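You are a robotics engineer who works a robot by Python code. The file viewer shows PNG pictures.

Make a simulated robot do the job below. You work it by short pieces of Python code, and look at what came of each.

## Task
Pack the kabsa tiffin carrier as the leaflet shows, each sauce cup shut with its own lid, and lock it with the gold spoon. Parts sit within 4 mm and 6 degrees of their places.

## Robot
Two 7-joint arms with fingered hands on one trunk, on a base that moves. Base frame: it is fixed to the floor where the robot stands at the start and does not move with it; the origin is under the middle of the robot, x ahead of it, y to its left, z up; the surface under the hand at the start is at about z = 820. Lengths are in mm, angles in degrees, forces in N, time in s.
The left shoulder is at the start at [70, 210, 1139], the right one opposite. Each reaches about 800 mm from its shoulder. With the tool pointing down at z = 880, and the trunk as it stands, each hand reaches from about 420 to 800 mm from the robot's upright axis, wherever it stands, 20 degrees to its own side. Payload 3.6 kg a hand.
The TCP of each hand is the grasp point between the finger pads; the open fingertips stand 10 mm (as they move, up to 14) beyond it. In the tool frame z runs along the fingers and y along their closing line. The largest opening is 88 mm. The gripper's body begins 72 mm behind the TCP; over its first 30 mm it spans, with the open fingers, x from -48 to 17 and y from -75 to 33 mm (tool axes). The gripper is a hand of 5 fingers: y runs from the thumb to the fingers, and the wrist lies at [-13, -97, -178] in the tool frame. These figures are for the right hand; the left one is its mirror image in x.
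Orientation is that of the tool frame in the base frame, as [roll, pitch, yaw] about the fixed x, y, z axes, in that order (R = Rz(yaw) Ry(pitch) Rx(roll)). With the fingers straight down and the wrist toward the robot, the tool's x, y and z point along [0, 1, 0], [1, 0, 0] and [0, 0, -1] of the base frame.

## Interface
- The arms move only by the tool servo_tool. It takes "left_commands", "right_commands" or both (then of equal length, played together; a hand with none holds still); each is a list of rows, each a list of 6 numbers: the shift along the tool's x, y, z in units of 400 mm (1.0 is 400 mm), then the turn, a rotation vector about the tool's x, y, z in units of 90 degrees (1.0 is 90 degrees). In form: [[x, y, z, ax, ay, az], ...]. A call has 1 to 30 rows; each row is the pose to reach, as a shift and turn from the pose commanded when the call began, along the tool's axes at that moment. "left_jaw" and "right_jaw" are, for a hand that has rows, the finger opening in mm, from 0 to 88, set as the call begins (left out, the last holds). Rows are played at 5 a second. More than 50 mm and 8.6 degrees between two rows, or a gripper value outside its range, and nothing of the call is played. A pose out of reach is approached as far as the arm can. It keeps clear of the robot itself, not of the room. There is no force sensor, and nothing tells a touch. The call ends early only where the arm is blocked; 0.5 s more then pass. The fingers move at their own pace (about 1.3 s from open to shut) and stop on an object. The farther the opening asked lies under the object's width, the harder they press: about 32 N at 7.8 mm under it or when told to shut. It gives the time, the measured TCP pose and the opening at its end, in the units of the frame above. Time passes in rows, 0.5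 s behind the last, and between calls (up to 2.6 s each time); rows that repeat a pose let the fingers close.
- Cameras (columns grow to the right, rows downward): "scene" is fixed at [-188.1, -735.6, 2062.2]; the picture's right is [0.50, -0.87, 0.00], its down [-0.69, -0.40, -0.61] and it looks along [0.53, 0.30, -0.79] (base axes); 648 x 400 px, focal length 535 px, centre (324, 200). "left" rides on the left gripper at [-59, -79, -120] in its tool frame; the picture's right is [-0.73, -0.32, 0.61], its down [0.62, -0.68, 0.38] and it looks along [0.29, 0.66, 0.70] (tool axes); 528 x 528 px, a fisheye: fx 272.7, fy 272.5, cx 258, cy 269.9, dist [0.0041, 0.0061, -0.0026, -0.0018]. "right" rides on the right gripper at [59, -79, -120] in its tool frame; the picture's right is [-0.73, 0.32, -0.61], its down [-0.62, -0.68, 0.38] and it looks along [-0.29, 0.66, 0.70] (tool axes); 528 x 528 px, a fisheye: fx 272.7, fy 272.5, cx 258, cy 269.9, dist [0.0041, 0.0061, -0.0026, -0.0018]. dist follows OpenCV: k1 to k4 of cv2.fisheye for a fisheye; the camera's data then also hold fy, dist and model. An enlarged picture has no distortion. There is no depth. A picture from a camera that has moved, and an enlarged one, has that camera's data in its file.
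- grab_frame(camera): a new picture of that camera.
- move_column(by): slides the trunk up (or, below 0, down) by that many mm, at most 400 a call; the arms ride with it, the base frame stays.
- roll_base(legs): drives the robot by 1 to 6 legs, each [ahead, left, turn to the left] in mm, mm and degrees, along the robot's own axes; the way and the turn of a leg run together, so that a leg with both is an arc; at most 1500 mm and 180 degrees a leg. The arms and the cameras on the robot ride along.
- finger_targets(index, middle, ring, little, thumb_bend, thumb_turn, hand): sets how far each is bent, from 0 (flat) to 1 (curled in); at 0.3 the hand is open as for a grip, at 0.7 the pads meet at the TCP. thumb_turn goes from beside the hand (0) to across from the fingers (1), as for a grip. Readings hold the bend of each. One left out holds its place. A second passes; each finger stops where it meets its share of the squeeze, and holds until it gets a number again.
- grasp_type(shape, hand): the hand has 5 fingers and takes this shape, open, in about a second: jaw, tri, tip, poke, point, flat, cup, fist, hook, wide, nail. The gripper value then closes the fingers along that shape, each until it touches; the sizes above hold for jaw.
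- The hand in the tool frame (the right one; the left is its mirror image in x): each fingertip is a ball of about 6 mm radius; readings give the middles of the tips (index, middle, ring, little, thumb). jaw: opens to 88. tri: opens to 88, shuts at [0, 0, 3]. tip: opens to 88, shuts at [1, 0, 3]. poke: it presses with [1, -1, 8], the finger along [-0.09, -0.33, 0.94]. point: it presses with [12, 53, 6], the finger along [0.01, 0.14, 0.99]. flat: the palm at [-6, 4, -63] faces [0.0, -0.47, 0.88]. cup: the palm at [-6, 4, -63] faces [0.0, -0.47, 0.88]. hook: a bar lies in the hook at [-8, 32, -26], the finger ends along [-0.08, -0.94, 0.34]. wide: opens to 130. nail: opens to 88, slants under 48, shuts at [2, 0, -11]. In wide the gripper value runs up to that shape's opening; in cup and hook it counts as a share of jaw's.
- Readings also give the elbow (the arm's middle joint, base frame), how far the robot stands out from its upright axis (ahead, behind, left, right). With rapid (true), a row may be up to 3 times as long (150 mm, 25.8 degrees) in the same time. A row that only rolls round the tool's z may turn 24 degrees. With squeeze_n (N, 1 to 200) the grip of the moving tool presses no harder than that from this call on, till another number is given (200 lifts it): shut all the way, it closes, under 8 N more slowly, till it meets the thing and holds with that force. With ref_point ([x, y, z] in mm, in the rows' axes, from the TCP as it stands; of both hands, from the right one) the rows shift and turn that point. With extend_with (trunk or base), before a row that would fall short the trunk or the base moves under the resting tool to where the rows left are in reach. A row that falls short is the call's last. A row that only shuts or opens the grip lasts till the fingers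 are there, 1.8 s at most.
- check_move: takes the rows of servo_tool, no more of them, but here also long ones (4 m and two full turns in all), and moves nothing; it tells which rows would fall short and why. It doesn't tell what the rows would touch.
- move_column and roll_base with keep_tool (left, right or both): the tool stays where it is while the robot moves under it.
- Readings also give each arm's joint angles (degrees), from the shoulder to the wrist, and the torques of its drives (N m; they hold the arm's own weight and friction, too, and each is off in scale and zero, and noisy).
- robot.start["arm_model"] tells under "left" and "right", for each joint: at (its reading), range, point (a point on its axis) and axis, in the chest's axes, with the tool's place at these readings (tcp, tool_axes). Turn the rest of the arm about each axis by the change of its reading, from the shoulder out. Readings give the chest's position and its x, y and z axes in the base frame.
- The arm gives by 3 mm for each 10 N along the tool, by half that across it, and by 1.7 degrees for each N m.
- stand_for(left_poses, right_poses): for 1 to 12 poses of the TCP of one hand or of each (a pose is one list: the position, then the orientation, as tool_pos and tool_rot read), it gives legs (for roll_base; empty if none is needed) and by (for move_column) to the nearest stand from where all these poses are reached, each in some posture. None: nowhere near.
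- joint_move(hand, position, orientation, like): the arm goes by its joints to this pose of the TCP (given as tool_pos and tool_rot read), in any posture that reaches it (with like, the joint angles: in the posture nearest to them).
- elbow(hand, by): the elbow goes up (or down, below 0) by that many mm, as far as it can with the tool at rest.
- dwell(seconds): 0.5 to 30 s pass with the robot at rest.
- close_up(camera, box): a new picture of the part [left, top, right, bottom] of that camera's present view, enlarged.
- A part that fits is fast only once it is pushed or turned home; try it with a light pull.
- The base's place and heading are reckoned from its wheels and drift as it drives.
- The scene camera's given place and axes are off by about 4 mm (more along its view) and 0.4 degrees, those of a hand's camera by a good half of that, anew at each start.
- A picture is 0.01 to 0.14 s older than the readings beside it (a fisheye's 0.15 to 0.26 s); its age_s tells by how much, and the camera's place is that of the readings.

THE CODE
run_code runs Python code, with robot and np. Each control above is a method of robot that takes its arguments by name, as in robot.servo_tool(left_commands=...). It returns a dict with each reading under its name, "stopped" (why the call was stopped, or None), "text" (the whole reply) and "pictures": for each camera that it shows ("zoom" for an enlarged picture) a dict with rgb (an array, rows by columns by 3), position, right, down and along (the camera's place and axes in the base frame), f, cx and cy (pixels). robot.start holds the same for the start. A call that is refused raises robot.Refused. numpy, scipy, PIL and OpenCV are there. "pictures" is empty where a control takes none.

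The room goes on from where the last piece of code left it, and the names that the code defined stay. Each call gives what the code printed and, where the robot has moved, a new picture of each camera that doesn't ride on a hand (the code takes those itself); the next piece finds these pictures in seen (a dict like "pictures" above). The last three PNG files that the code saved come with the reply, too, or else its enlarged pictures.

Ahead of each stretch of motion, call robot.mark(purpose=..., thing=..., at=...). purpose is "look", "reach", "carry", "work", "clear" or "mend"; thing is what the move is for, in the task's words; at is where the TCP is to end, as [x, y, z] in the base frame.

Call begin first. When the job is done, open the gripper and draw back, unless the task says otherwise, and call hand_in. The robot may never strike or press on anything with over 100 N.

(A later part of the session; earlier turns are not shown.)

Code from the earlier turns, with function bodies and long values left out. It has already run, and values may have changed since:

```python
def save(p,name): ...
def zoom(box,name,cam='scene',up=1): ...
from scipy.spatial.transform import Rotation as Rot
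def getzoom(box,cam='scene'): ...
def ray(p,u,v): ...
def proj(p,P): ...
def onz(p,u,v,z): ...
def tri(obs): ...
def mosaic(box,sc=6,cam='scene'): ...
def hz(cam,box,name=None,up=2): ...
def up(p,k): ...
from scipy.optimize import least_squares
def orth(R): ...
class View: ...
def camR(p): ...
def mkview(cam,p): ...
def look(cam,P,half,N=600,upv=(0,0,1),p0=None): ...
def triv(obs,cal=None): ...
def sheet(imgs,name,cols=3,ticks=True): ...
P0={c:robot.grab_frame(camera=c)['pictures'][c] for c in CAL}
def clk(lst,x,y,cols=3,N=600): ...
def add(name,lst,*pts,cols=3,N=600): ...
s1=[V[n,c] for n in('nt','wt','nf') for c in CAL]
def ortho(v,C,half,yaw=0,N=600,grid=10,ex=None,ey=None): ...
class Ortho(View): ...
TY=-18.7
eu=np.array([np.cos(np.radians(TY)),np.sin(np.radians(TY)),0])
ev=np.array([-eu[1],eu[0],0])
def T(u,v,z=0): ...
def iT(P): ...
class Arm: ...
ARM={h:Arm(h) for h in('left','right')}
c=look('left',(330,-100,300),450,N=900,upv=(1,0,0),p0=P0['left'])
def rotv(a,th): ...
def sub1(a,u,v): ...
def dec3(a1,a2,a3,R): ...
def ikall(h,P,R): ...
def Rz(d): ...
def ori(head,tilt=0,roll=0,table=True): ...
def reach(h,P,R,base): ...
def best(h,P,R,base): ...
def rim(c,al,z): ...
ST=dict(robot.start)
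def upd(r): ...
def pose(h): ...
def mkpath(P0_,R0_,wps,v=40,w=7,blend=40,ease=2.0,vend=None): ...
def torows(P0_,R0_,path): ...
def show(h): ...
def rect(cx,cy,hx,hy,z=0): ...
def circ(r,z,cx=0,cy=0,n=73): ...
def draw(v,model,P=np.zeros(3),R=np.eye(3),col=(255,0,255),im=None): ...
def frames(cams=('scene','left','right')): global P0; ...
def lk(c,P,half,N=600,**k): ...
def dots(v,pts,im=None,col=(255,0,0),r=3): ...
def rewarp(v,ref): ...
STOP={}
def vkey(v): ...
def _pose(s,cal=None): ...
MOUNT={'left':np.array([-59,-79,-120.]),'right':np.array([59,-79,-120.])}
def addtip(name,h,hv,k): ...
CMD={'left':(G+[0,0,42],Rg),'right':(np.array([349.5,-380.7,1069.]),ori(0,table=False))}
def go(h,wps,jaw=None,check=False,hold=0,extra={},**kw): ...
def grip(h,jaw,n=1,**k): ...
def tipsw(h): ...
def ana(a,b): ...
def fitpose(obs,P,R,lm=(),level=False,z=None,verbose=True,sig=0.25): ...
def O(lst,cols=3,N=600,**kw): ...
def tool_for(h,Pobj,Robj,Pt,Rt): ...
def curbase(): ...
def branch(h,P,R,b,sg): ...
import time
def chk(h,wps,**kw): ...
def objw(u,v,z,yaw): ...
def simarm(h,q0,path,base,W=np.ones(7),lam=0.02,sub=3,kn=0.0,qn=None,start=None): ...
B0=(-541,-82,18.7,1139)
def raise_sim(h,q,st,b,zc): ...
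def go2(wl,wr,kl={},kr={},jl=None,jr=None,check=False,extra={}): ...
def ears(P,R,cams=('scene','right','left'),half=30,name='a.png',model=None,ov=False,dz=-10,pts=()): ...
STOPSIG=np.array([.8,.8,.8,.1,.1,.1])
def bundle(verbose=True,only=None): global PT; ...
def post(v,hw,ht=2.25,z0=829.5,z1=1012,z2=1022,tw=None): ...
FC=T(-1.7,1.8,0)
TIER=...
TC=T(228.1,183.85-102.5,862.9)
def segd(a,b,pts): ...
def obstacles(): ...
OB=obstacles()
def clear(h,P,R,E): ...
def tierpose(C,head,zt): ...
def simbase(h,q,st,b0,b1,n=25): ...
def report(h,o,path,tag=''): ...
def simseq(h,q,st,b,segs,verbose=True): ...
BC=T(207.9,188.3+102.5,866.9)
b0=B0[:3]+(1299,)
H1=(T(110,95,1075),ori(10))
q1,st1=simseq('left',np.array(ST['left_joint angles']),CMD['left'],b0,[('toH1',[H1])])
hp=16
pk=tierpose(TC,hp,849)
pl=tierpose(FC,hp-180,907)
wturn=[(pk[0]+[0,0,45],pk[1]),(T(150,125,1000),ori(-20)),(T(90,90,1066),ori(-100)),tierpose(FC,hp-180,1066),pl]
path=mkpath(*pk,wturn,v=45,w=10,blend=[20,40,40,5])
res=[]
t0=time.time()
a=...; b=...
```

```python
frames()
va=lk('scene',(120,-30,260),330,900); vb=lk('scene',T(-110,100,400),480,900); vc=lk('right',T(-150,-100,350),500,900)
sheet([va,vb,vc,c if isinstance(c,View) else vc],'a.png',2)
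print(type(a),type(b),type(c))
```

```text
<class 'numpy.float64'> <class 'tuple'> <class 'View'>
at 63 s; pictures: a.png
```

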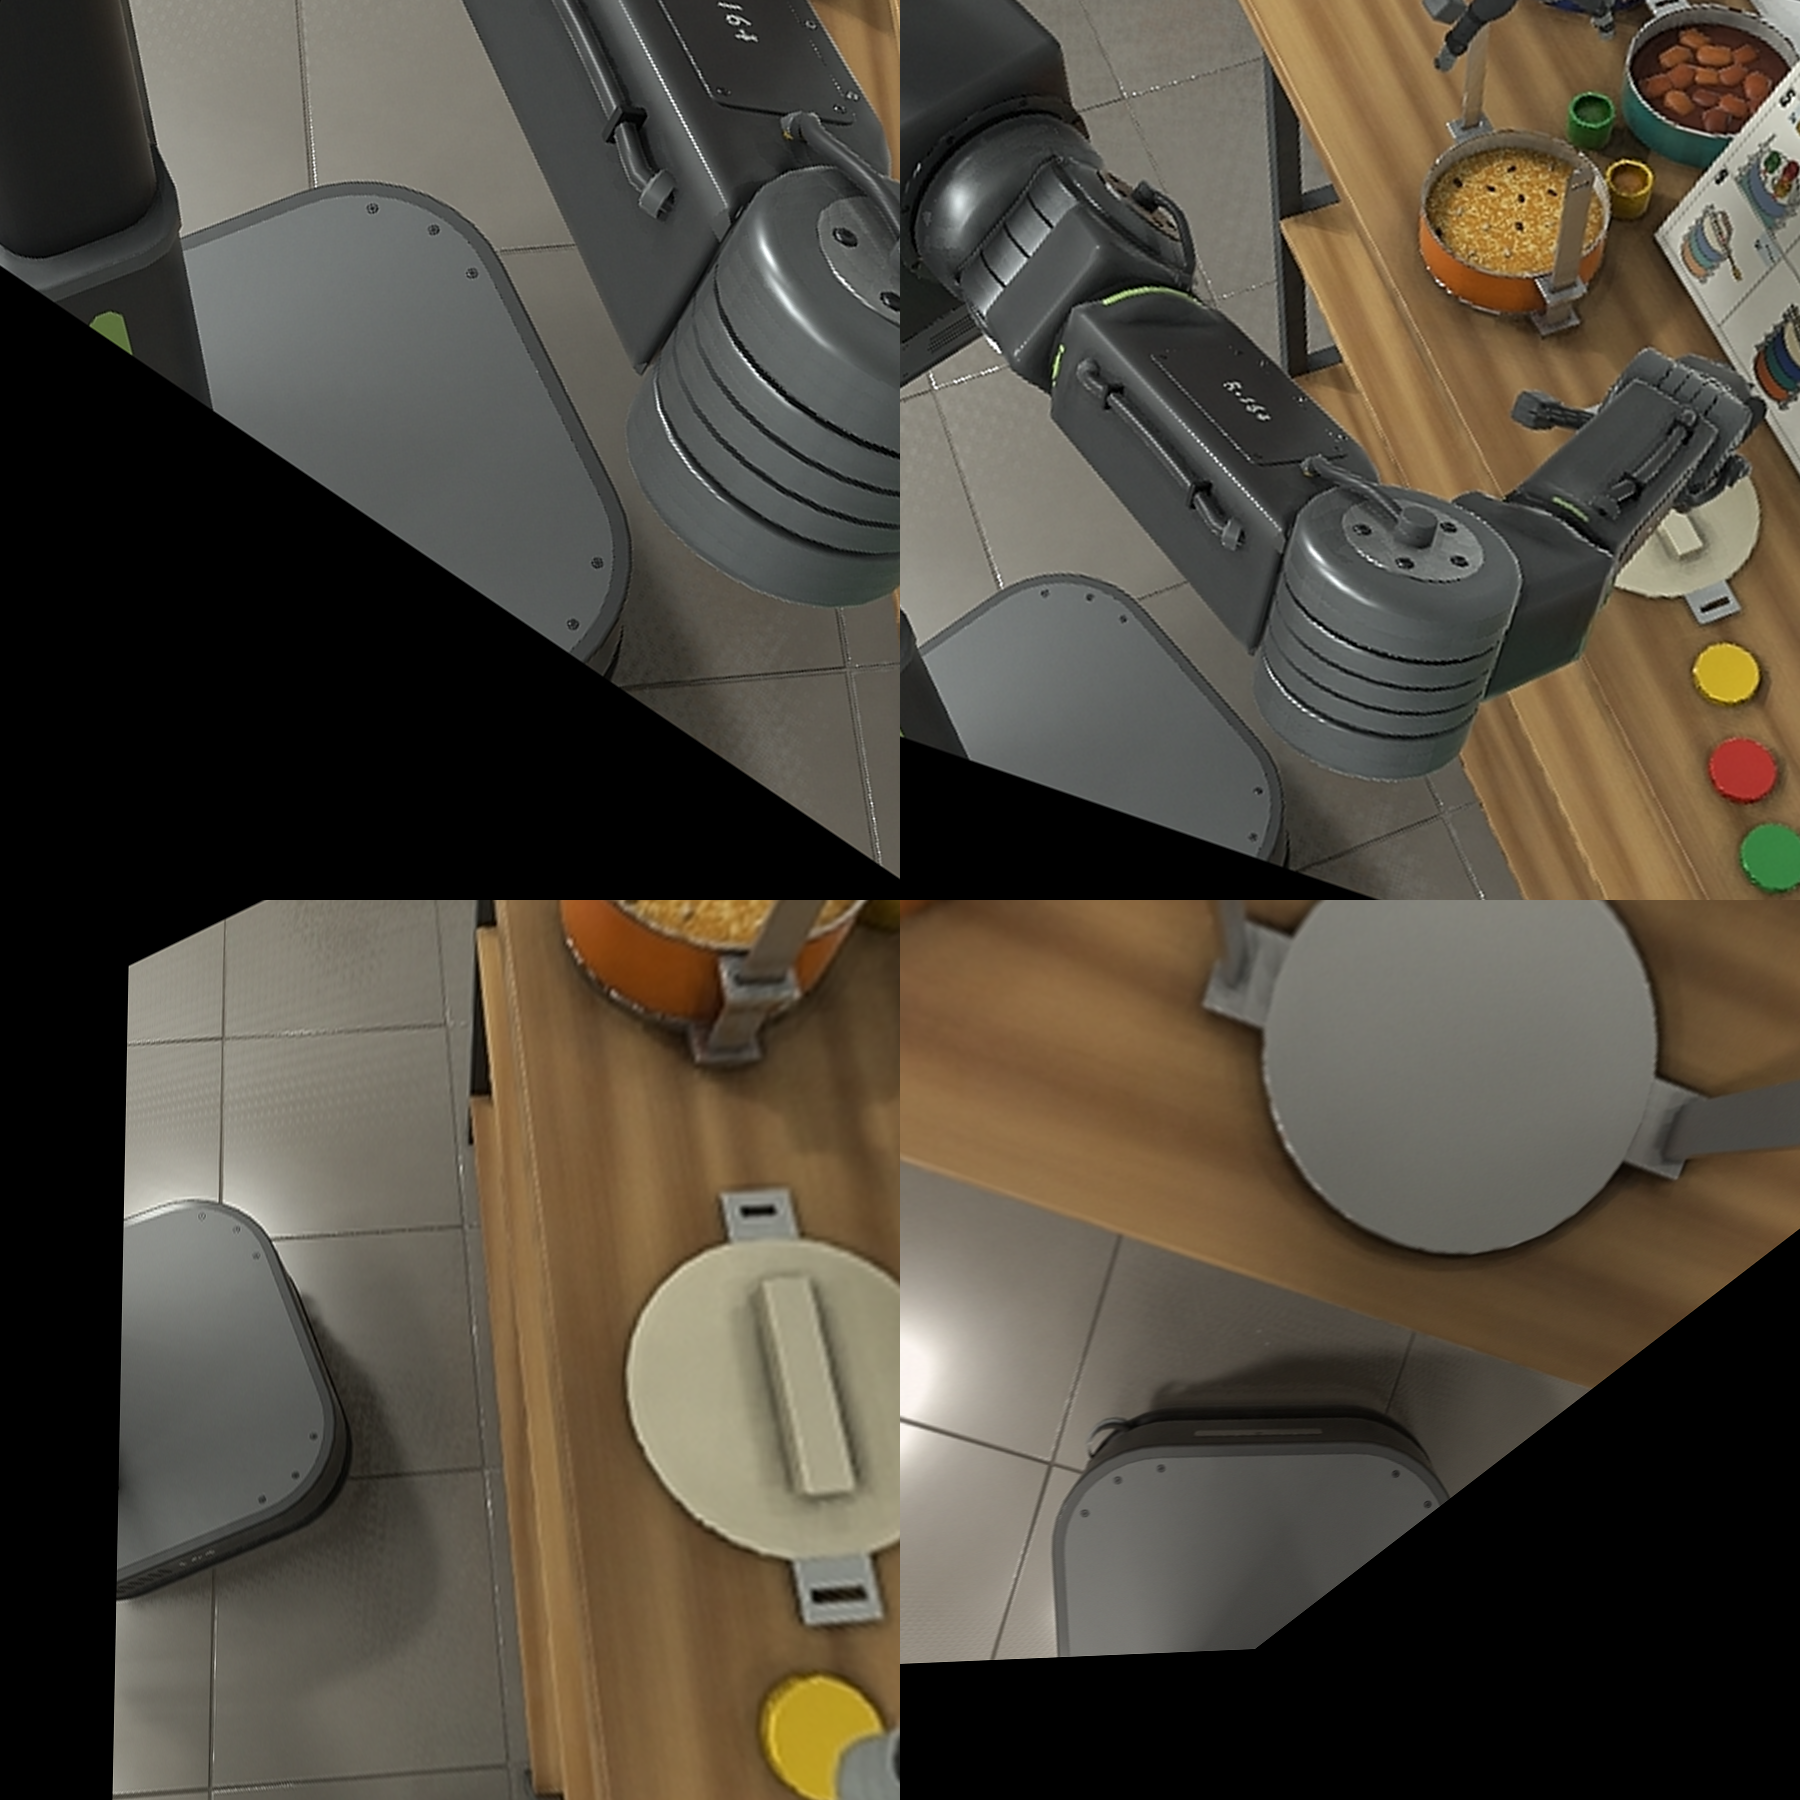

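```python
Ls=[va,vb,vc,c]
def tr(L,*pts,cols=2,N=900): return triv([clk(L,x,y,cols,N) for x,y in pts])
for pts in[((372,208),(201,1216),(1084,1513)),((433,230),(236,1229),(1117,1479)),((472,273),(256,1255),(1160,1468)),((597,563),(313,1436),(1395,1473))]: print(tr(Ls,*pts))
zt=tr(Ls,(433,230),(236,1229),(1117,1479))[0][2]
out=np.array([va.onz(x,y,zt-5) for x,y in[(250,218),(310,188),(350,181),(400,185),(450,208),(490,243),(560,385),(625,520),(632,560),(620,615)]]); print(out)
print('wheel',c.onz(1100-900,1418-900,60))
for pts in[((1280,220),(477,927)),((1296,379),(472,1097))]:
    X,e=tr(Ls,*pts); print('shelf',iT(X),e)
for hd in(-20,-30,-40): print(hd,max((Rz(hd)@p)[0] for p in out))
```

```text
(array([147.4, 181.8, 252.9]), [0.43, 0.23, 0.56])
(array([183.4, 146.6, 251. ]), [0.6, 0.68, 0.3])
(array([195.4, 100.8, 252.4]), [0.88, 0.93, 0.92])
(array([ 183.2, -150.1,  251. ]), [0.56, 0.47, 0.49])
[[  59.7  214.4  246. ]
 [ 111.8  220.   246. ]
 [ 142.5  213.3  246. ]
 [ 176.4  194.6  246. ]
 [ 203.7  160.7  246. ]
 [ 219.5  120.7  246. ]
 [ 218.8   -9.2  246. ]
 [ 217.2 -126.9  246. ]
 [ 208.5 -157.2  246. ]
 [ 182.6 -192.   246. ]]
wheel [202.  198.1  60. ]
shelf [-85.3 370.4 464.5] [0.56, 0.56]
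shelf [-85.2 341.8 183.2] [0.49, 0.49]
-20 247.55924363422523
-30 256.7333390254849
-40 260.20710326442315
at 63 s; pictures: none, as the robot has not moved
```

```python
res=[]; t0=time.time()
for hd in(0,-12,-24,-36):
  for v0 in(-80,0,80):
    for zc in(1330,1395):
      b=(-412,v0,hd,zc); Q,m,E=reach('left',*pk,b); k=np.where((Q[:,5]<0)&(m>8)&(E[:,2]>-220))[0]
      for i in k[::3]:
        o=simarm('left',Q[i],path,b,sub=2); Qs=np.array([x[0] for x in o]); r=ARM['left'].rng; mm=np.minimum(Qs-r[:,0],r[:,1]-Qs)
        if max(x[1] for x in o)<2: res.append((mm.min(),b,np.round(Q[i]),round(E[i,2]),np.abs(np.diff(Qs,axis=0)).max(),np.round(Qs[-1]),np.unravel_index(mm.argmin(),mm.shape)))
res.sort(key=lambda x:-x[0]); print(time.time()-t0)
for x in res[:16]: print(round(x[0]),x[1],x[2],'Ez',x[3],'dq',round(x[4]),x[5],[int(a) for a in x[6]])
```

```text
16.443190574645996
22 (-412, 80, -36, 1395) [  54.   40. -105.   63.   29.  -52.  118.] Ez -156 dq 26 [  66.   42. -115.   83.  122.  -51. -110.] [19, 5]
16 (-412, 0, -36, 1395) [  60.   48. -120.   69.   27.  -45.  128.] Ez -125 dq 31 [  62.   55. -113.   91.  118.  -51. -114.] [19, 5]
15 (-412, 80, -24, 1395) [ 50.  22. -91.  46.  25. -51. 101.] Ez -189 dq 22 [  64.   26. -109.   70.  118.  -61. -111.] [19, 5]
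15 (-412, 80, -36, 1395) [ 46.  40. -89.  63.  23. -55. 111.] Ez -175 dq 24 [  57.   45. -100.   83.  112.  -57. -106.] [19, 5]
14 (-412, 80, -36, 1330) [  66.   47. -113.   79.   33.  -59.  120.] Ez -104 dq 19 [  73.   49. -113.   95.  119.  -55. -102.] [19, 5]
14 (-412, 80, -24, 1330) [  66.   29. -111.   66.   37.  -57.  110.] Ez -123 dq 23 [  76.   30. -116.   83.  125.  -59. -106.] [10, 2]
12 (-412, 0, -24, 1395) [ 48.  35. -90.  57.  22. -49. 102.] Ez -180 dq 25 [  62.   40. -108.   81.  114.  -61. -114.] [19, 5]
11 (-412, 0, -36, 1395) [  50.   51. -103.   69.   24.  -48.  120.] Ez -144 dq 34 [  51.   57.  -96.   91.  109.  -58. -111.] [19, 5]
11 (-412, 0, -24, 1330) [  66.   42. -112.   74.   32.  -53.  111.] Ez -110 dq 21 [  77.   43. -119.   93.  121.  -58. -110.] [19, 5]
11 (-412, -80, -24, 1395) [  51.   44. -102.   62.   24.  -41.  108.] Ez -154 dq 31 [  67.   50. -117.   86.  119.  -57. -122.] [19, 5]
11 (-412, -80, -36, 1395) [  5.  48. -28.  71.   9. -48.  82.] Ez -213 dq 42 [  54.   67. -106.   94.  -66.   54.   59.] [19, 5]
10 (-412, -80, -36, 1395) [ 11.  53. -43.  71.  12. -46.  92.] Ez -191 dq 21 [ 43.  68. -92.  94. -71.  58.  61.] [19, 5]
9 (-412, 0, -36, 1330) [  76.   54. -132.   85.   31.  -49.  129.] Ez -66 dq 20 [  77.   61. -122.  102.  119.  -53. -109.] [4, 2]
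9 (-412, 80, -36, 1395) [ 38.  39. -74.  63.  17. -57. 104.] Ez -195 dq 23 [  48.   45.  -86.   83.  103.  -64. -104.] [19, 5]
8 (-412, 80, -24, 1395) [ 46.  21. -78.  46.  17. -53.  95.] Ez -203 dq 19 [  57.   28.  -98.   70.  109.  -66. -108.] [19, 5]
8 (-412, -80, -36, 1395) [ 20.  58. -61.  71.  15. -45. 101.] Ez -169 dq 11 [ 26.  67. -69.  94. -78.  65.  63.] [20, 5]
at 63 s; pictures: none, as the robot has not moved
```

```python
for b,H1 in[((-412,60,-34,1395),(T(120,95,1050),ori(16))),((-412,60,-34,1395),(T(130,90,1000),ori(16)))]:
    q1,st1=simseq('left',np.array(ST['left_joint angles']),CMD['left'],b0,[('toH1',[(T(70,50,1070),ori(5)),H1])])
    q2,e=simbase('left',q1,st1,b0,b); qr,er=simbase('right',np.array(ST['right_joint angles']),CMD['right'],b0,b); print(b,np.round(q2),round(e),'right',np.round(qr),round(er))
    q3,st3=simseq('left',q2,st1,b,[('pick',[(pk[0]+[0,0,100],pk[1]),pk])]); print(ARM['left'].fk(q3)[2][3])
    bp=tierpose(BC,-80,853); bl=tierpose(FC,-80,955)
    simseq('left',q3,st3,b,[('turn',wturn[:-1]),('down',[pl]),
      ('toblue',[(pl[0]+[0,0,150],pl[1]),(T(110,170,1060),ori(-110)),(bp[0]+[0,0,100],bp[1]),bp]),('blue',[(bp[0]+[0,0,60],bp[1]),(T(110,190,1070),bp[1]),tierpose(FC,-80,1070),bl])])
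```

```text
toH1 e0 m20(j2) dq7 c(100, ('palm', 'post')) [  90.   -3. -108.   47.   70.  -54.   60.]
(-412, 60, -34, 1395) [  92.   65. -128.  125.   35.  -81.  127.] 0 right [ 47.  44. -56.  92.  84. -63. -41.] 0
   pick e0 m1(j6) dq6 c(23, ('cam', 'leaf')) [  65.   37. -127.   64.   35.  -46.  128.]
[ 294.8  377.1 -126.4]
   turn e0 m0(j3) dq18 c(26, ('cam', 'leaf'))
   down e0 m17(j3) dq4 c(39, ('cam', 'post'))
   toblue e0 m0(j5) dq21 c(41, ('cam', 'post'))
   blue e0 m0(j5) dq12 c(24, ('flange', 'post')) [ 30.  64. -75. 119.  32. -33.  24.]
   toH1 e0 m14(j2) dq9 c(79, ('flange', 'post')) [  83.   -9. -109.   33.   70.  -49.   54.]
(-412, 60, -34, 1395) [  85.   60. -128.  117.   31.  -76.  131.] 0 right [ 47.  44. -56.  92.  84. -63. -41.] 0
   pick e0 m6(j6) dq6 c(23, ('cam', 'leaf')) [  64.   37. -126.   64.   35.  -47.  127.]
[ 293.6  378.  -127.5]
   turn e0 m0(j3) dq18 c(26, ('cam', 'leaf'))
   down e0 m17(j3) dq4 c(39, ('cam', 'post'))
   toblue e0 m0(j5) dq21 c(41, ('cam', 'post'))
   blue e0 m0(j5) dq12 c(24, ('flange', 'post')) [ 30.  64. -75. 119.  32. -33.  24.]
at 63 s; pictures: none, as the robot has not moved
```

```python
bB=(-412,60,-34,1395); bB0=bB[:3]+(1299,)
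H1=(T(135,88,1005),ori(5,18))
q1,st1=simseq('left',np.array(ST['left_joint angles']),CMD['left'],b0,[('toH1',[(T(70,45,1062),ori(0,8)),H1])])
q2,e=simbase('left',q1,st1,b0,bB0); print(np.round(q2),e); q2,e=simbase('left',q2,st1,bB0,bB); print(np.round(q2),e)
q3,st3=simseq('left',q2,st1,bB,[('pick',[(pk[0]+[0,0,80],pk[1]),pk])]); print(ARM['left'].fk(q3)[2][3])
Q,m,E=reach('left',*pk,bB); i=np.argmin(np.abs(Q[:,2]+106)+1000*(Q[:,5]>0)); q3=Q[i]; print(np.round(q3),E[i])
q4,st4=simseq('left',q3,pk,bB,[('turn',wturn[:-1]),('down',[pl])])
for hb in(-90,-60,-30,0):
    bp=tierpose(BC,hb,853); bl=tierpose(FC,hb,955); print(hb)
    simseq('left',q4,st4,bB,[('toblue',[(pl[0]+[0,0,140],pl[1]),(T(120,130,1040),ori(-90)),(bp[0]+[0,0,80],bp[1]),bp]),('blue',[(bp[0]+[0,0,60],bp[1]),(T(110,190,1066),bp[1]),tierpose(FC,hb,1066),bl])])
```

```text
toH1 e0 m25(j6) dq5 c(48, ('flange', 'post')) [  84.    3. -112.   58.   36.  -38.   82.]
[ 108.   65. -145.  132.   17.  -81.  127.] 13.050308515465153
[  90.   53. -145.  117.   10.  -81.  143.] 3.2078237323990026
   pick e0 m1(j6) dq8 c(23, ('cam', 'leaf')) [  68.   33. -137.   59.   42.  -40.  130.]
[ 308.4  361.4 -120.7]
[  54.   40. -105.   63.   28.  -51.  117.] [ 268.7  385.5 -155.7]
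   turn e0 m19(j6) dq16 c(26, ('cam', 'leaf'))
   down e0 m20(j6) dq4 c(39, ('cam', 'post')) [  66.   43. -115.   83.  121.  -52. -111.]
-90
   toblue e7 m0(j5) dq14 c(41, ('cam', 'post'))
   blue e0 m1(j5) dq14 c(24, ('flange', 'post')) [ 41.  64. -86. 117.  44. -29.  10.]
-60
   toblue e0 m0(j5) dq19 c(41, ('cam', 'post'))
   blue e0 m0(j5) dq15 c(29, ('flange', 'post')) [ 26.  60. -73. 122.  11. -47.  54.]
-30
   toblue e0 m21(j3) dq16 c(41, ('cam', 'post'))
   blue e96 m0(j5) dq131 c(47, ('palm', 'post')) [-65. 145.   1. 133. 164.  47. -20.]
0
   toblue e0 m22(j6) dq24 c(41, ('cam', 'post'))
   blue e1 m0(j3) dq20 c(54, ('palm', 'post')) [  87.   22. -147.  119.   32.  -78.  160.]
at 63 s; pictures: none, as the robot has not moved
```

```python
for H1 in[(T(130,80,1010),ori(-20)),(T(120,80,1020),ori(-35)),(T(140,70,985),ori(-10))]:
    q1,st1=simseq('left',np.array(ST['left_joint angles']),CMD['left'],b0,[('toH1',[(T(75,35,1058),ori(-10,0)),H1])])
    q2,e=simbase('left',q1,st1,b0,bB0); print(np.round(q2),round(e)); q2,e=simbase('left',q2,st1,bB0,bB); print(np.round(q2),round(e))
    q3,st3=simseq('left',q2,st1,bB,[('pick',[(pk[0]+[0,0,80],pk[1]),pk])]); print(ARM['left'].fk(q3)[2][3])
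```

```text
toH1 e0 m17(j2) dq14 c(93, ('flange', 'post')) [ 80.  -6. -97.  28.  94. -42.  -6.]
[  91.   80. -115.  130.   36.  -61.   82.] 0
[  79.   72. -120.  119.   19.  -53.   96.] 0
   pick e0 m22(j6) dq6 c(23, ('cam', 'leaf')) [  59.   40. -114.   64.   31.  -49.  122.]
[ 278.2  386.7 -141.2]
   toH1 e0 m17(j2) dq19 c(100, ('palm', 'post')) [ 80.  -6. -90.  24. 103. -48. -32.]
[  88.   85. -109.  130.   43.  -52.   62.] 0
[  76.   77. -115.  120.   22.  -42.   78.] 0
   pick e0 m21(j6) dq6 c(23, ('cam', 'leaf')) [  56.   41. -108.   64.   29.  -51.  118.]
[ 269.9  389.9 -149.1]
   toH1 e5 m5(j2) dq17 c(76, ('flange', 'post')) [ 76. -18. -96.   7.  93. -40.  -4.]
[  75.  -18. -145.    7.  140.  -44.   30.] 433
[  65.  -22. -135.   13.   74.  -47.   88.] 31
   pick e138 m1(j2) dq11 c(23, ('cam', 'leaf')) [  59.  -22. -146.   13.   76.  -55.  118.]
[ 294.3   80.7 -163. ]
at 63 s; pictures: none, as the robot has not moved
```

```python
H1=(T(105,72,1028),ori(-30))
robot.mark(purpose='reach',thing='stew tier',at=[float(x) for x in pk[0]])
go('left',[(T(60,35,1056),ori(-15)),H1],jaw=117,v=25,w=5)
def drive(u,v,hd,keep=None):
    x,y,h0=ST['robot x, y, heading']; tgt=T(u,v); d=Rz(-h0)@(tgt-[x,y,0]); th=np.radians(hd+TY-h0)
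    Vm=np.array([[np.sin(th),-(1-np.cos(th))],[1-np.cos(th),np.sin(th)]])/th if abs(th)>1e-6 else np.eye(2)
    a=np.linalg.solve(Vm,d[:2]); leg=[float(a[0]),float(a[1]),float(np.degrees(th))]; print('leg',leg)
    r=upd(robot.roll_base(legs=[leg],**({'keep_tool':keep} if keep else {})))
    x,y,h0=ST['robot x, y, heading']; print('base',iT([x,y,0]),h0-TY,r['stopped']); print(r['text'][:200]); show('left'); show('right'); return r
r=drive(-412,60,-34,'both')
if not r['stopped']:
    r=upd(robot.move_column(by=95,keep_tool='both')); show('left'); show('right'); print(curbase())
```

```text
left T [ 103.9   73.2 1028.4] rot [-179.9, -0.1, 41.2] gap 119.6 q [83.5, 3.1, -97.4, 45.9, 95.6, -43.1, -8.1] t 65.1 stopped None
  meas-cmd [-1.1  1.2  0.4] [0.14, 0.04, -0.1]
leg [111.55725136325275, 166.21096788677812, -52.6]
base [-417.    63.8    0. ] -33.3 None
time: 73.1
left_tool_pos: [659.7, -53.8, 1028.8]
left_tool_rot: [179.9, 0.2, 41.8]
left_finger_gap: 119.6
left_shape: wide
left_bend: [0.2, 0.2, 0.18, 0.1, 0.0, 1.0]
left_fingertips: [[-4.6, 64.2, -7.
left T [ 100.4   78.1 1028.8] rot [179.9, 0.2, 41.8] gap 119.6 q [91.9, 82.9, -113.4, 134.4, 38.1, -58.1, 72.4] t 73.1 stopped None
right T [ -69.4 -352.1 1059.9] rot [-180.0, 0.1, 111.7] gap 87.8 q [53.1, 46.3, -49.9, 98.5, 86.7, -72.8, -33.8] t 73.1 stopped None
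left T [ 100.6   77.8 1028.4] rot [180.0, 0.2, 41.8] gap 119.6 q [79.3, 74.9, -118.8, 124.9, 19.0, -50.1, 87.4] t 75.0 stopped None
right T [ -69.7 -351.5 1060.2] rot [-180.0, 0.1, 111.7] gap 87.8 q [44.8, 44.0, -52.9, 92.0, 82.9, -63.7, -41.9] t 75.0 stopped None
(np.float64(-413.46228211074606), np.float64(59.37290014622727), -33.3, np.float64(1394.7))
at 75 s; pictures: scene
```

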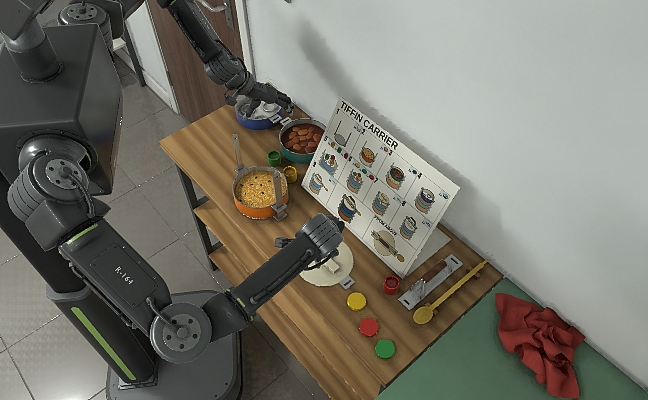

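```python
ODO=[np.eye(3),np.zeros(3)]
def fixp(p,cam):
    if cam=='scene': return p
    q=dict(p); q['position']=ODO[0]@np.array(p['position'])+ODO[1]
    for k in('right','down','along'): q[k]=ODO[0]@np.array(p[k])
    return q
def getzoom(box,cam='scene'): return fixp(robot.close_up(camera=cam,box=list(box))['pictures']['zoom'],cam)
def frames(cams=('scene','left','right')):
    global P0
    P0={c:fixp(robot.grab_frame(camera=c)['pictures'][c],c) for c in cams}
def pose(h): return ODO[0]@np.array(ST[h+'_tool_pos'],float)+ODO[1],ODO[0]@Rot.from_euler('xyz',ST[h+'_tool_rot'],degrees=True).as_matrix()
def curbase():
    c=iT(ODO[0]@np.array(ST['chest position'])+ODO[1]); hd=ST['robot x, y, heading'][2]+np.degrees(np.arctan2(ODO[0][1,0],ODO[0][0,0])); return (float(c[0]),float(c[1]),float(hd-TY),float(c[2]))
frames()
s6=[lk('left',PT['leaf_tl'],40),lk('left',PT['leaf_bl'],40),lk('left',PT['tear_near'],45),
    lk('left',PT['wt_near'],40),lk('left',PT['cn_near'],45),lk('left',TC-92*ev,40),
    lk('right',PT['leaf_tl'],40),lk('right',PT['wt_near'],40),lk('right',PT['cn_near'],45)]
sheet([dots(v,list(PT.values())) if isinstance(v,View) else v for v in s6],'a.png')
```

```text
at 75 s; pictures: a.png
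```

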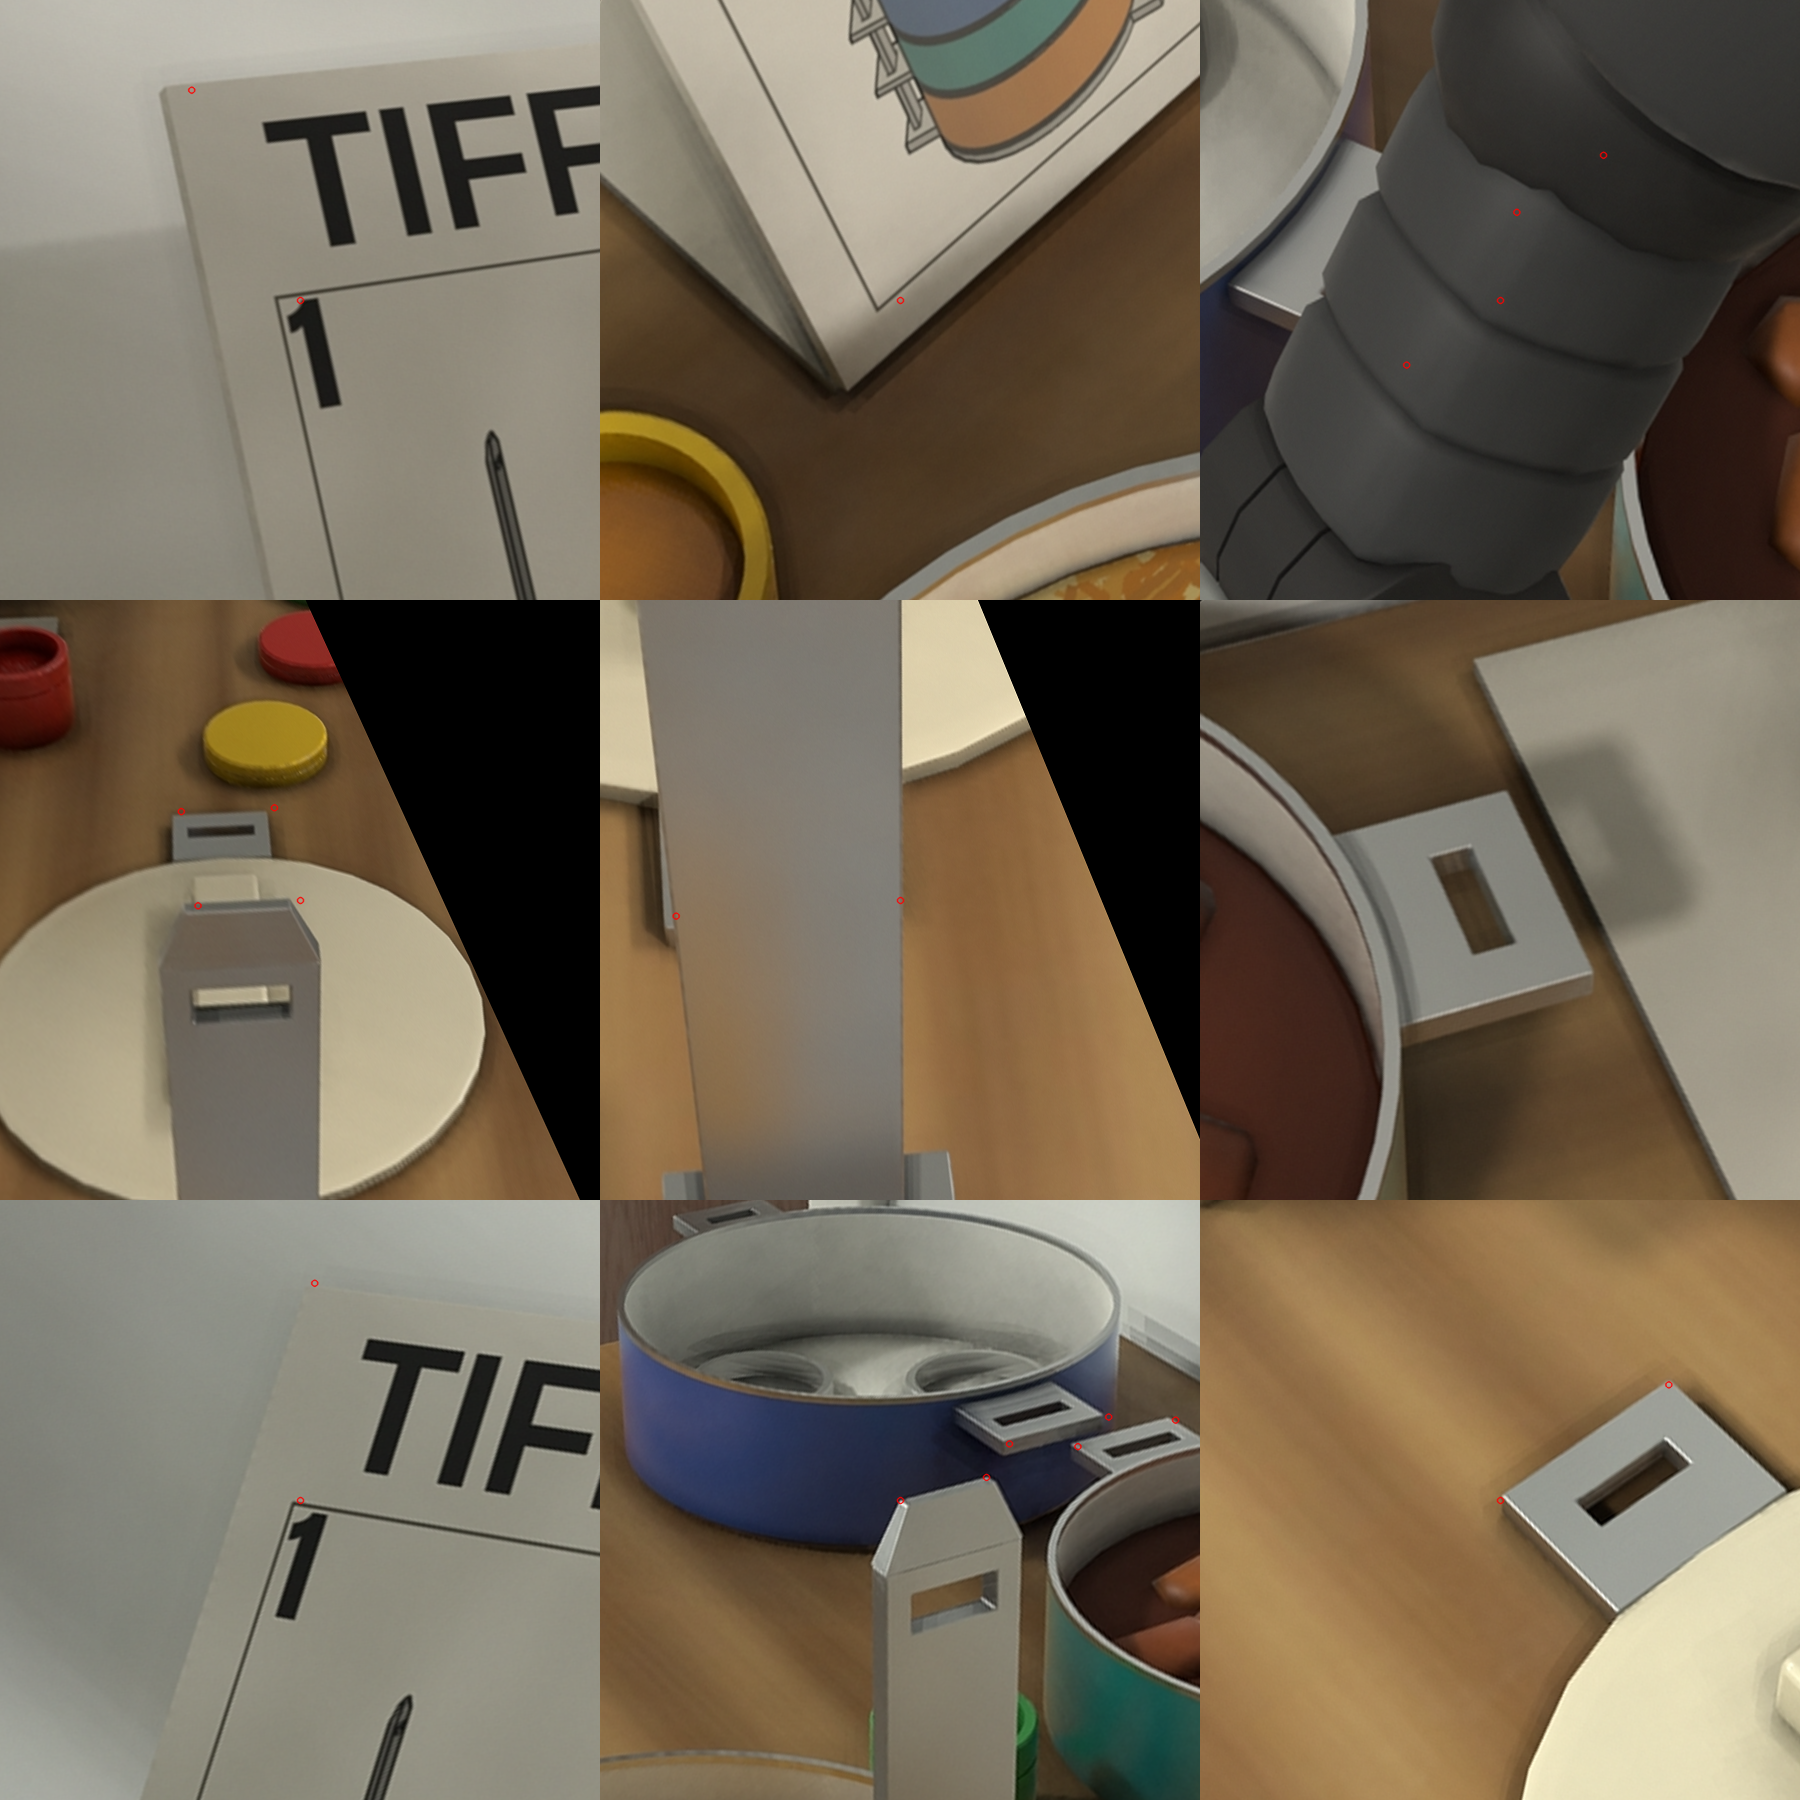

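```python
def regodo(lm):
    keys=sorted({vkey(o[0]) for _,o in lm}); c0=T(0,0,0)
    def res(x):
        Rr=Rz(x[2]); out=[]
        for i,k in enumerate(keys): STOP[k]=x[3+6*i:9+6*i].copy()
        for m,(v,u,w) in lm:
            X=PT[m] if isinstance(m,str) else np.array(m); Xr=Rr.T@(X-c0-[x[0],x[1],0])+c0
            out+=list((v.proj(Xr)-[u,w])*np.linalg.norm(X-v.pos0)/v.f/0.25)
        return np.r_[out,x[:3]/[10,10,1],x[3:]/np.tile(STOPSIG,len(keys))]
    s=least_squares(res,np.zeros(3+6*len(keys))); x=s.x; Rr=Rz(x[2]); t=c0+[x[0],x[1],0]-Rr@c0
    ODO[0],ODO[1]=Rr@ODO[0],Rr@ODO[1]+t
    print('odo',np.round(x[:3],2),'res',np.round(s.fun[:2*len(lm)]*0.25,1).tolist(),np.round(x[3:],2).tolist())
    for k in keys: STOP.pop(k)
regodo(O(s6,leaf_tl=[(276,297),(294,1502)],leaf_top=[(165,88),(306,1286)],leaf_bl=[(877,310)],wt_near=[(292,903),(902,1501)],wt_far=[(186,907),(987,1477)],cear_near=[(266,811)],cear_far=[(173,815)],cn_near=[(1503,1495)],cn_far=[(1668,1380)],bear_near=[(1003,1444)],tear_near=[(1072,1446)]))
for h in CMD: CMD[h]=pose(h); show(h)
bB=curbase(); print(bB)
TC=T(228.1,81.35,862.9)
pk=tierpose(TC,hp,849); pl=tierpose(FC,hp-180,907)
wturn=[(pk[0]+[0,0,45],pk[1]),(T(150,125,1000),ori(-20)),(T(90,90,1066),ori(-100)),tierpose(FC,hp-180,1066),pl]
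wp=[(pk[0]+[0,0,110]-15*eu,ori(8)),(pk[0]+[0,0,36],pk[1])]
simseq('left',np.array(ST['left_joint angles']),CMD['left'],bB,[('pick',wp+[pk]),('turn',wturn[:-1]),('down',[pl])])
print(chk('left',wp+[pk]+wturn,v=40,w=8,blend=[30,1,1,20,40,40,5]))
```

```text
odo [-0.8 -0.8 -0.3] res [-0.2, 0.0, -0.3, 0.1, 0.1, -0.2, -0.0, -0.0, 0.4, -0.3, -0.1, 0.1, 0.0, -0.1, 0.2, 0.4, 0.1, -0.0, 0.1, -0.0, -0.1, 0.1, -0.2, 0.1, 0.2, 0.0, 0.2, -0.1, -0.0, 0.1] [1.09, 0.21, 0.6, 0.17, -0.01, -0.05, 0.35, -0.53, 0.02, 0.03, 0.04, -0.06]
left T [ 100.5   76.2 1028.4] rot [180.0, 0.2, 41.8] gap 119.6 q [79.3, 74.9, -118.8, 124.9, 19.0, -50.1, 87.4] t 75.0 stopped None
right T [ -72.1 -352.2 1060.2] rot [-180.0, 0.1, 111.7] gap 87.8 q [44.8, 44.0, -52.9, 92.0, 82.9, -63.7, -41.9] t 75.0 stopped None
(-413.6707800291125, 60.545469773444324, -33.60537794504347, 1394.7)
   pick e0 m20(j4) dq8 c(23, ('cam', 'leaf'))
   turn e0 m11(j3) dq17 c(26, ('cam', 'leaf'))
   down e0 m23(j6) dq4 c(39, ('cam', 'post')) [  71.   41. -122.   83.  127.  -49. -114.]
every row is in reach
at 75 s; pictures: scene
```

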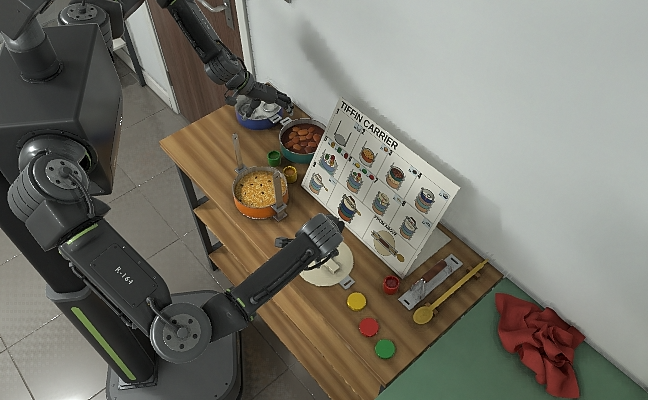

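```python
Rk=ori(hp); Pk=TC-6*Rk[:,0]-0.5*Rk[:,1]; Pk[2]=848.5
go('left',[(Pk+[0,0,110]-15*eu,ori(8)),(Pk+[0,0,32],Rk)],jaw=115,v=25,w=6,blend=30); print(ST['left_fingertips'])
def tipcheck(C,R_,model=TIER,cams=('scene','right')):
    frames(); P,R=pose('left'); tw=tipsw('left'); print(iT(tw),np.linalg.norm((tw-C)[:,:2],axis=1))
    vs=[lk(cams[0],C+[0,0,20],130,900),lk(cams[1],C+[0,0,20],130,900),lk('left',P+R@[0,60,-10],50,900),lk('left',P+R@[0,-60,-10],50,900)]
    sheet([dots(v,tw,draw(v,model,C,R_)) for v in vs if isinstance(v,View)],'a.png',2); return vs
vs=tipcheck(TC,Rz(TY+180.2),TIER+[circ(75.5,-17)])
```

```text
left T [228.7  72.5 884.2] rot [-180.0, 0.0, 87.4] gap 115.6 q [60.7, 43.2, -110.4, 71.5, 30.6, -54.2, 118.4] t 78.5 stopped None
  meas-cmd [-0.6 -3.   3.7] [-0.0, 0.0, -0.21]
[[-5.1, 62.9, -7.0], [10.6, 63.2, -5.0], [23.1, 63.3, -8.1], [37.0, 60.0, -24.8], [1.3, -63.3, -7.0]]
[[290.6  84.7 891.2]
 [286.6  99.9 889.2]
 [283.3 111.9 892.3]
 [276.4 124.4 909. ]
 [167.4  56.5 891.2]] [62.6 61.4 63.1 64.7 65.6]
at 79 s; pictures: scene, a.png
```

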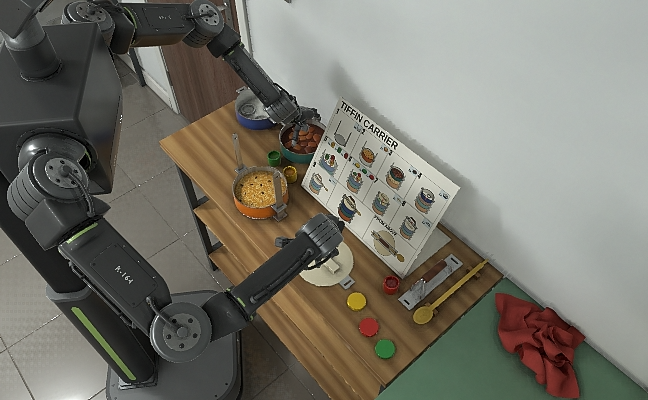

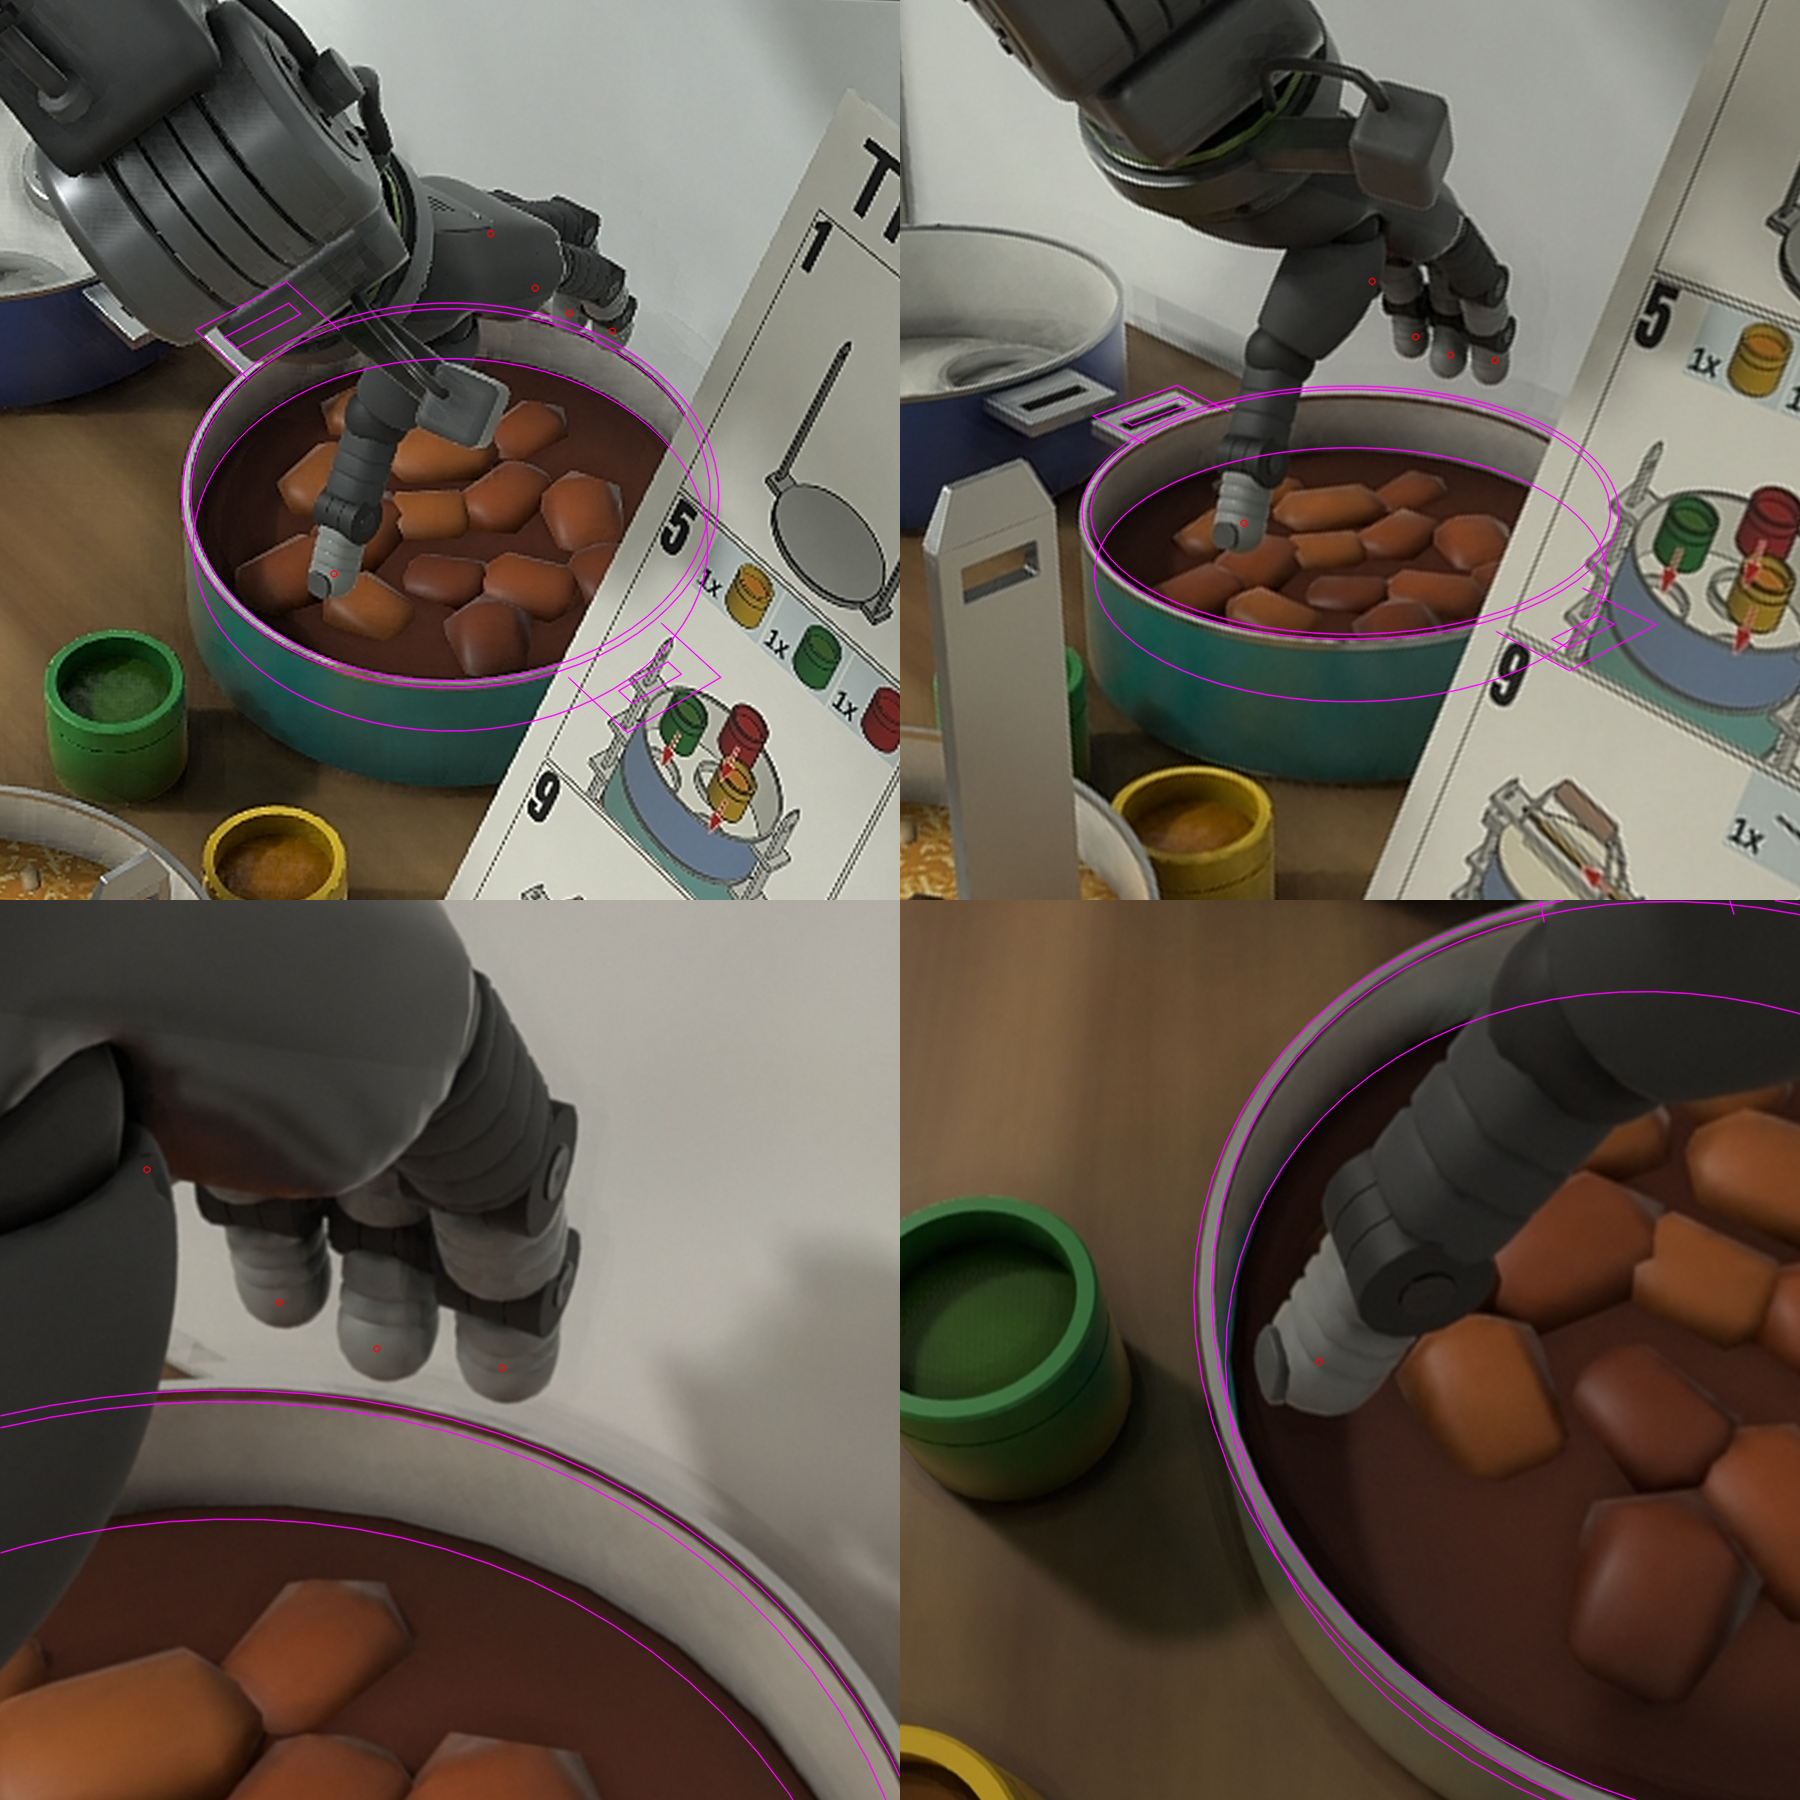

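```python
MR={'left':orth(np.array([[-0.7255,-0.3235,0.607],[0.623,-0.683,0.381],[0.2915,0.655,0.697]]).T)}
_p=robot.start; 
MR['left']=Rot.from_euler('xyz',_p['left_tool_rot'],degrees=True).as_matrix().T@s1[1].R0
MR['right']=Rot.from_euler('xyz',_p['right_tool_rot'],degrees=True).as_matrix().T@s1[2].R0
Mx=np.diag([-1,1,1.]); avg=orth(MR['left']+Mx@MR['right']@Mx); MR={'left':avg,'right':Mx@avg@Mx}; print(np.round(avg.T,3).tolist())
def now(h):
    p=fixp(robot.grab_frame(camera=h)['pictures'][h],h); R=camR(p)@MR[h].T; P=np.array(p['position'])-R@MOUNT[h]
    print('now',iT(P),'now-cmd',Rz(-TY)@(P-CMD[h][0]),np.round(Rz(-TY)@np.degrees(Rot.from_matrix(R@CMD[h][1].T).as_rotvec()),2).tolist()); return P,R
now('left'); now('right')
```

```text
[[-0.726, -0.323, 0.608], [0.624, -0.681, 0.383], [0.29, 0.657, 0.696]]
now [229.9  72.2 884.9] now-cmd [ 0.6 -3.3  4.4] [-0.01, 0.1, -0.16]
now [ -72.6 -352.5 1059.8] now-cmd [-0.5 -0.4 -0.4] [-0.14, 0.15, 0.0]
at 79 s; pictures: none, as the robot has not moved
```

```python
def sync(h,w=1.0):
    P,R=now(h); P2,_=pose(h)
    if np.linalg.norm(P-P2)<2.5: P=(P+P2)/2
    CMD[h]=(CMD[h][0]+w*(P-CMD[h][0]),Rot.from_rotvec(w*0.7*Rot.from_matrix(R@CMD[h][1].T).as_rotvec()).as_matrix()@CMD[h][1])
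sync('left')
go('left',[(Pk+[0,0,24],Rk),(Pk,Rk)],v=7,ease=2,blend=4); tw=tipsw('left'); print(iT(tw),np.linalg.norm((tw-TC)[:,:2],axis=1),ST['left_joint torques'])
if abs(pose('left')[0][2]-Pk[2])<2.5:
    grip('left',130,n=2); print(ST['left_bend'],ST['left_joint torques'])
vs=tipcheck(TC,Rz(TY+180.2))
```

```text
now [229.9  72.2 884.9] now-cmd [ 0.6 -3.3  4.4] [-0.01, 0.1, -0.16]
left T [229.4  77.2 846.8] rot [179.9, 0.0, 87.4] gap 115.6 q [56.7, 38.1, -111.7, 61.3, 30.2, -48.4, 120.1] t 80.7 stopped None
  meas-cmd [ 0.1  1.8 -1.7] [0.03, -0.1, -0.21]
[[291.3  89.4 853.9]
 [288.1 103.8 851.6]
 [284.  116.7 855. ]
 [277.  129.2 871.7]
 [168.1  61.3 853.7]] [63.7 64.1 66.2 68.4 63.2] [13.29, 4.17, 3.72, -0.74, -0.23, -0.15, -0.02]
left T [230.5  77.1 844.8] rot [179.8, 0.0, 87.4] gap 128.5 q [56.6, 38.0, -111.7, 61.1, 29.9, -48.3, 120.3] t 82.2 stopped None
[[-5.0, 68.9, -11.0], [8.8, 69.4, -10.3], [23.2, 68.0, -12.8], [37.6, 64.6, -31.2], [0.1, -65.0, -9.5]]
[0.14, 0.16, 0.15, 0.0, 0.06, 1.0] [16.81, 6.91, 4.55, -0.65, -0.33, -0.53, -0.06]
[[298.2  91.  856. ]
 [294.9 104.4 855.3]
 [289.6 117.9 857.8]
 [282.4 130.8 876.2]
 [167.9  59.5 854.1]] [70.7 70.7 71.5 73.4 64. ]
at 82 s; pictures: scene, a.png
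```

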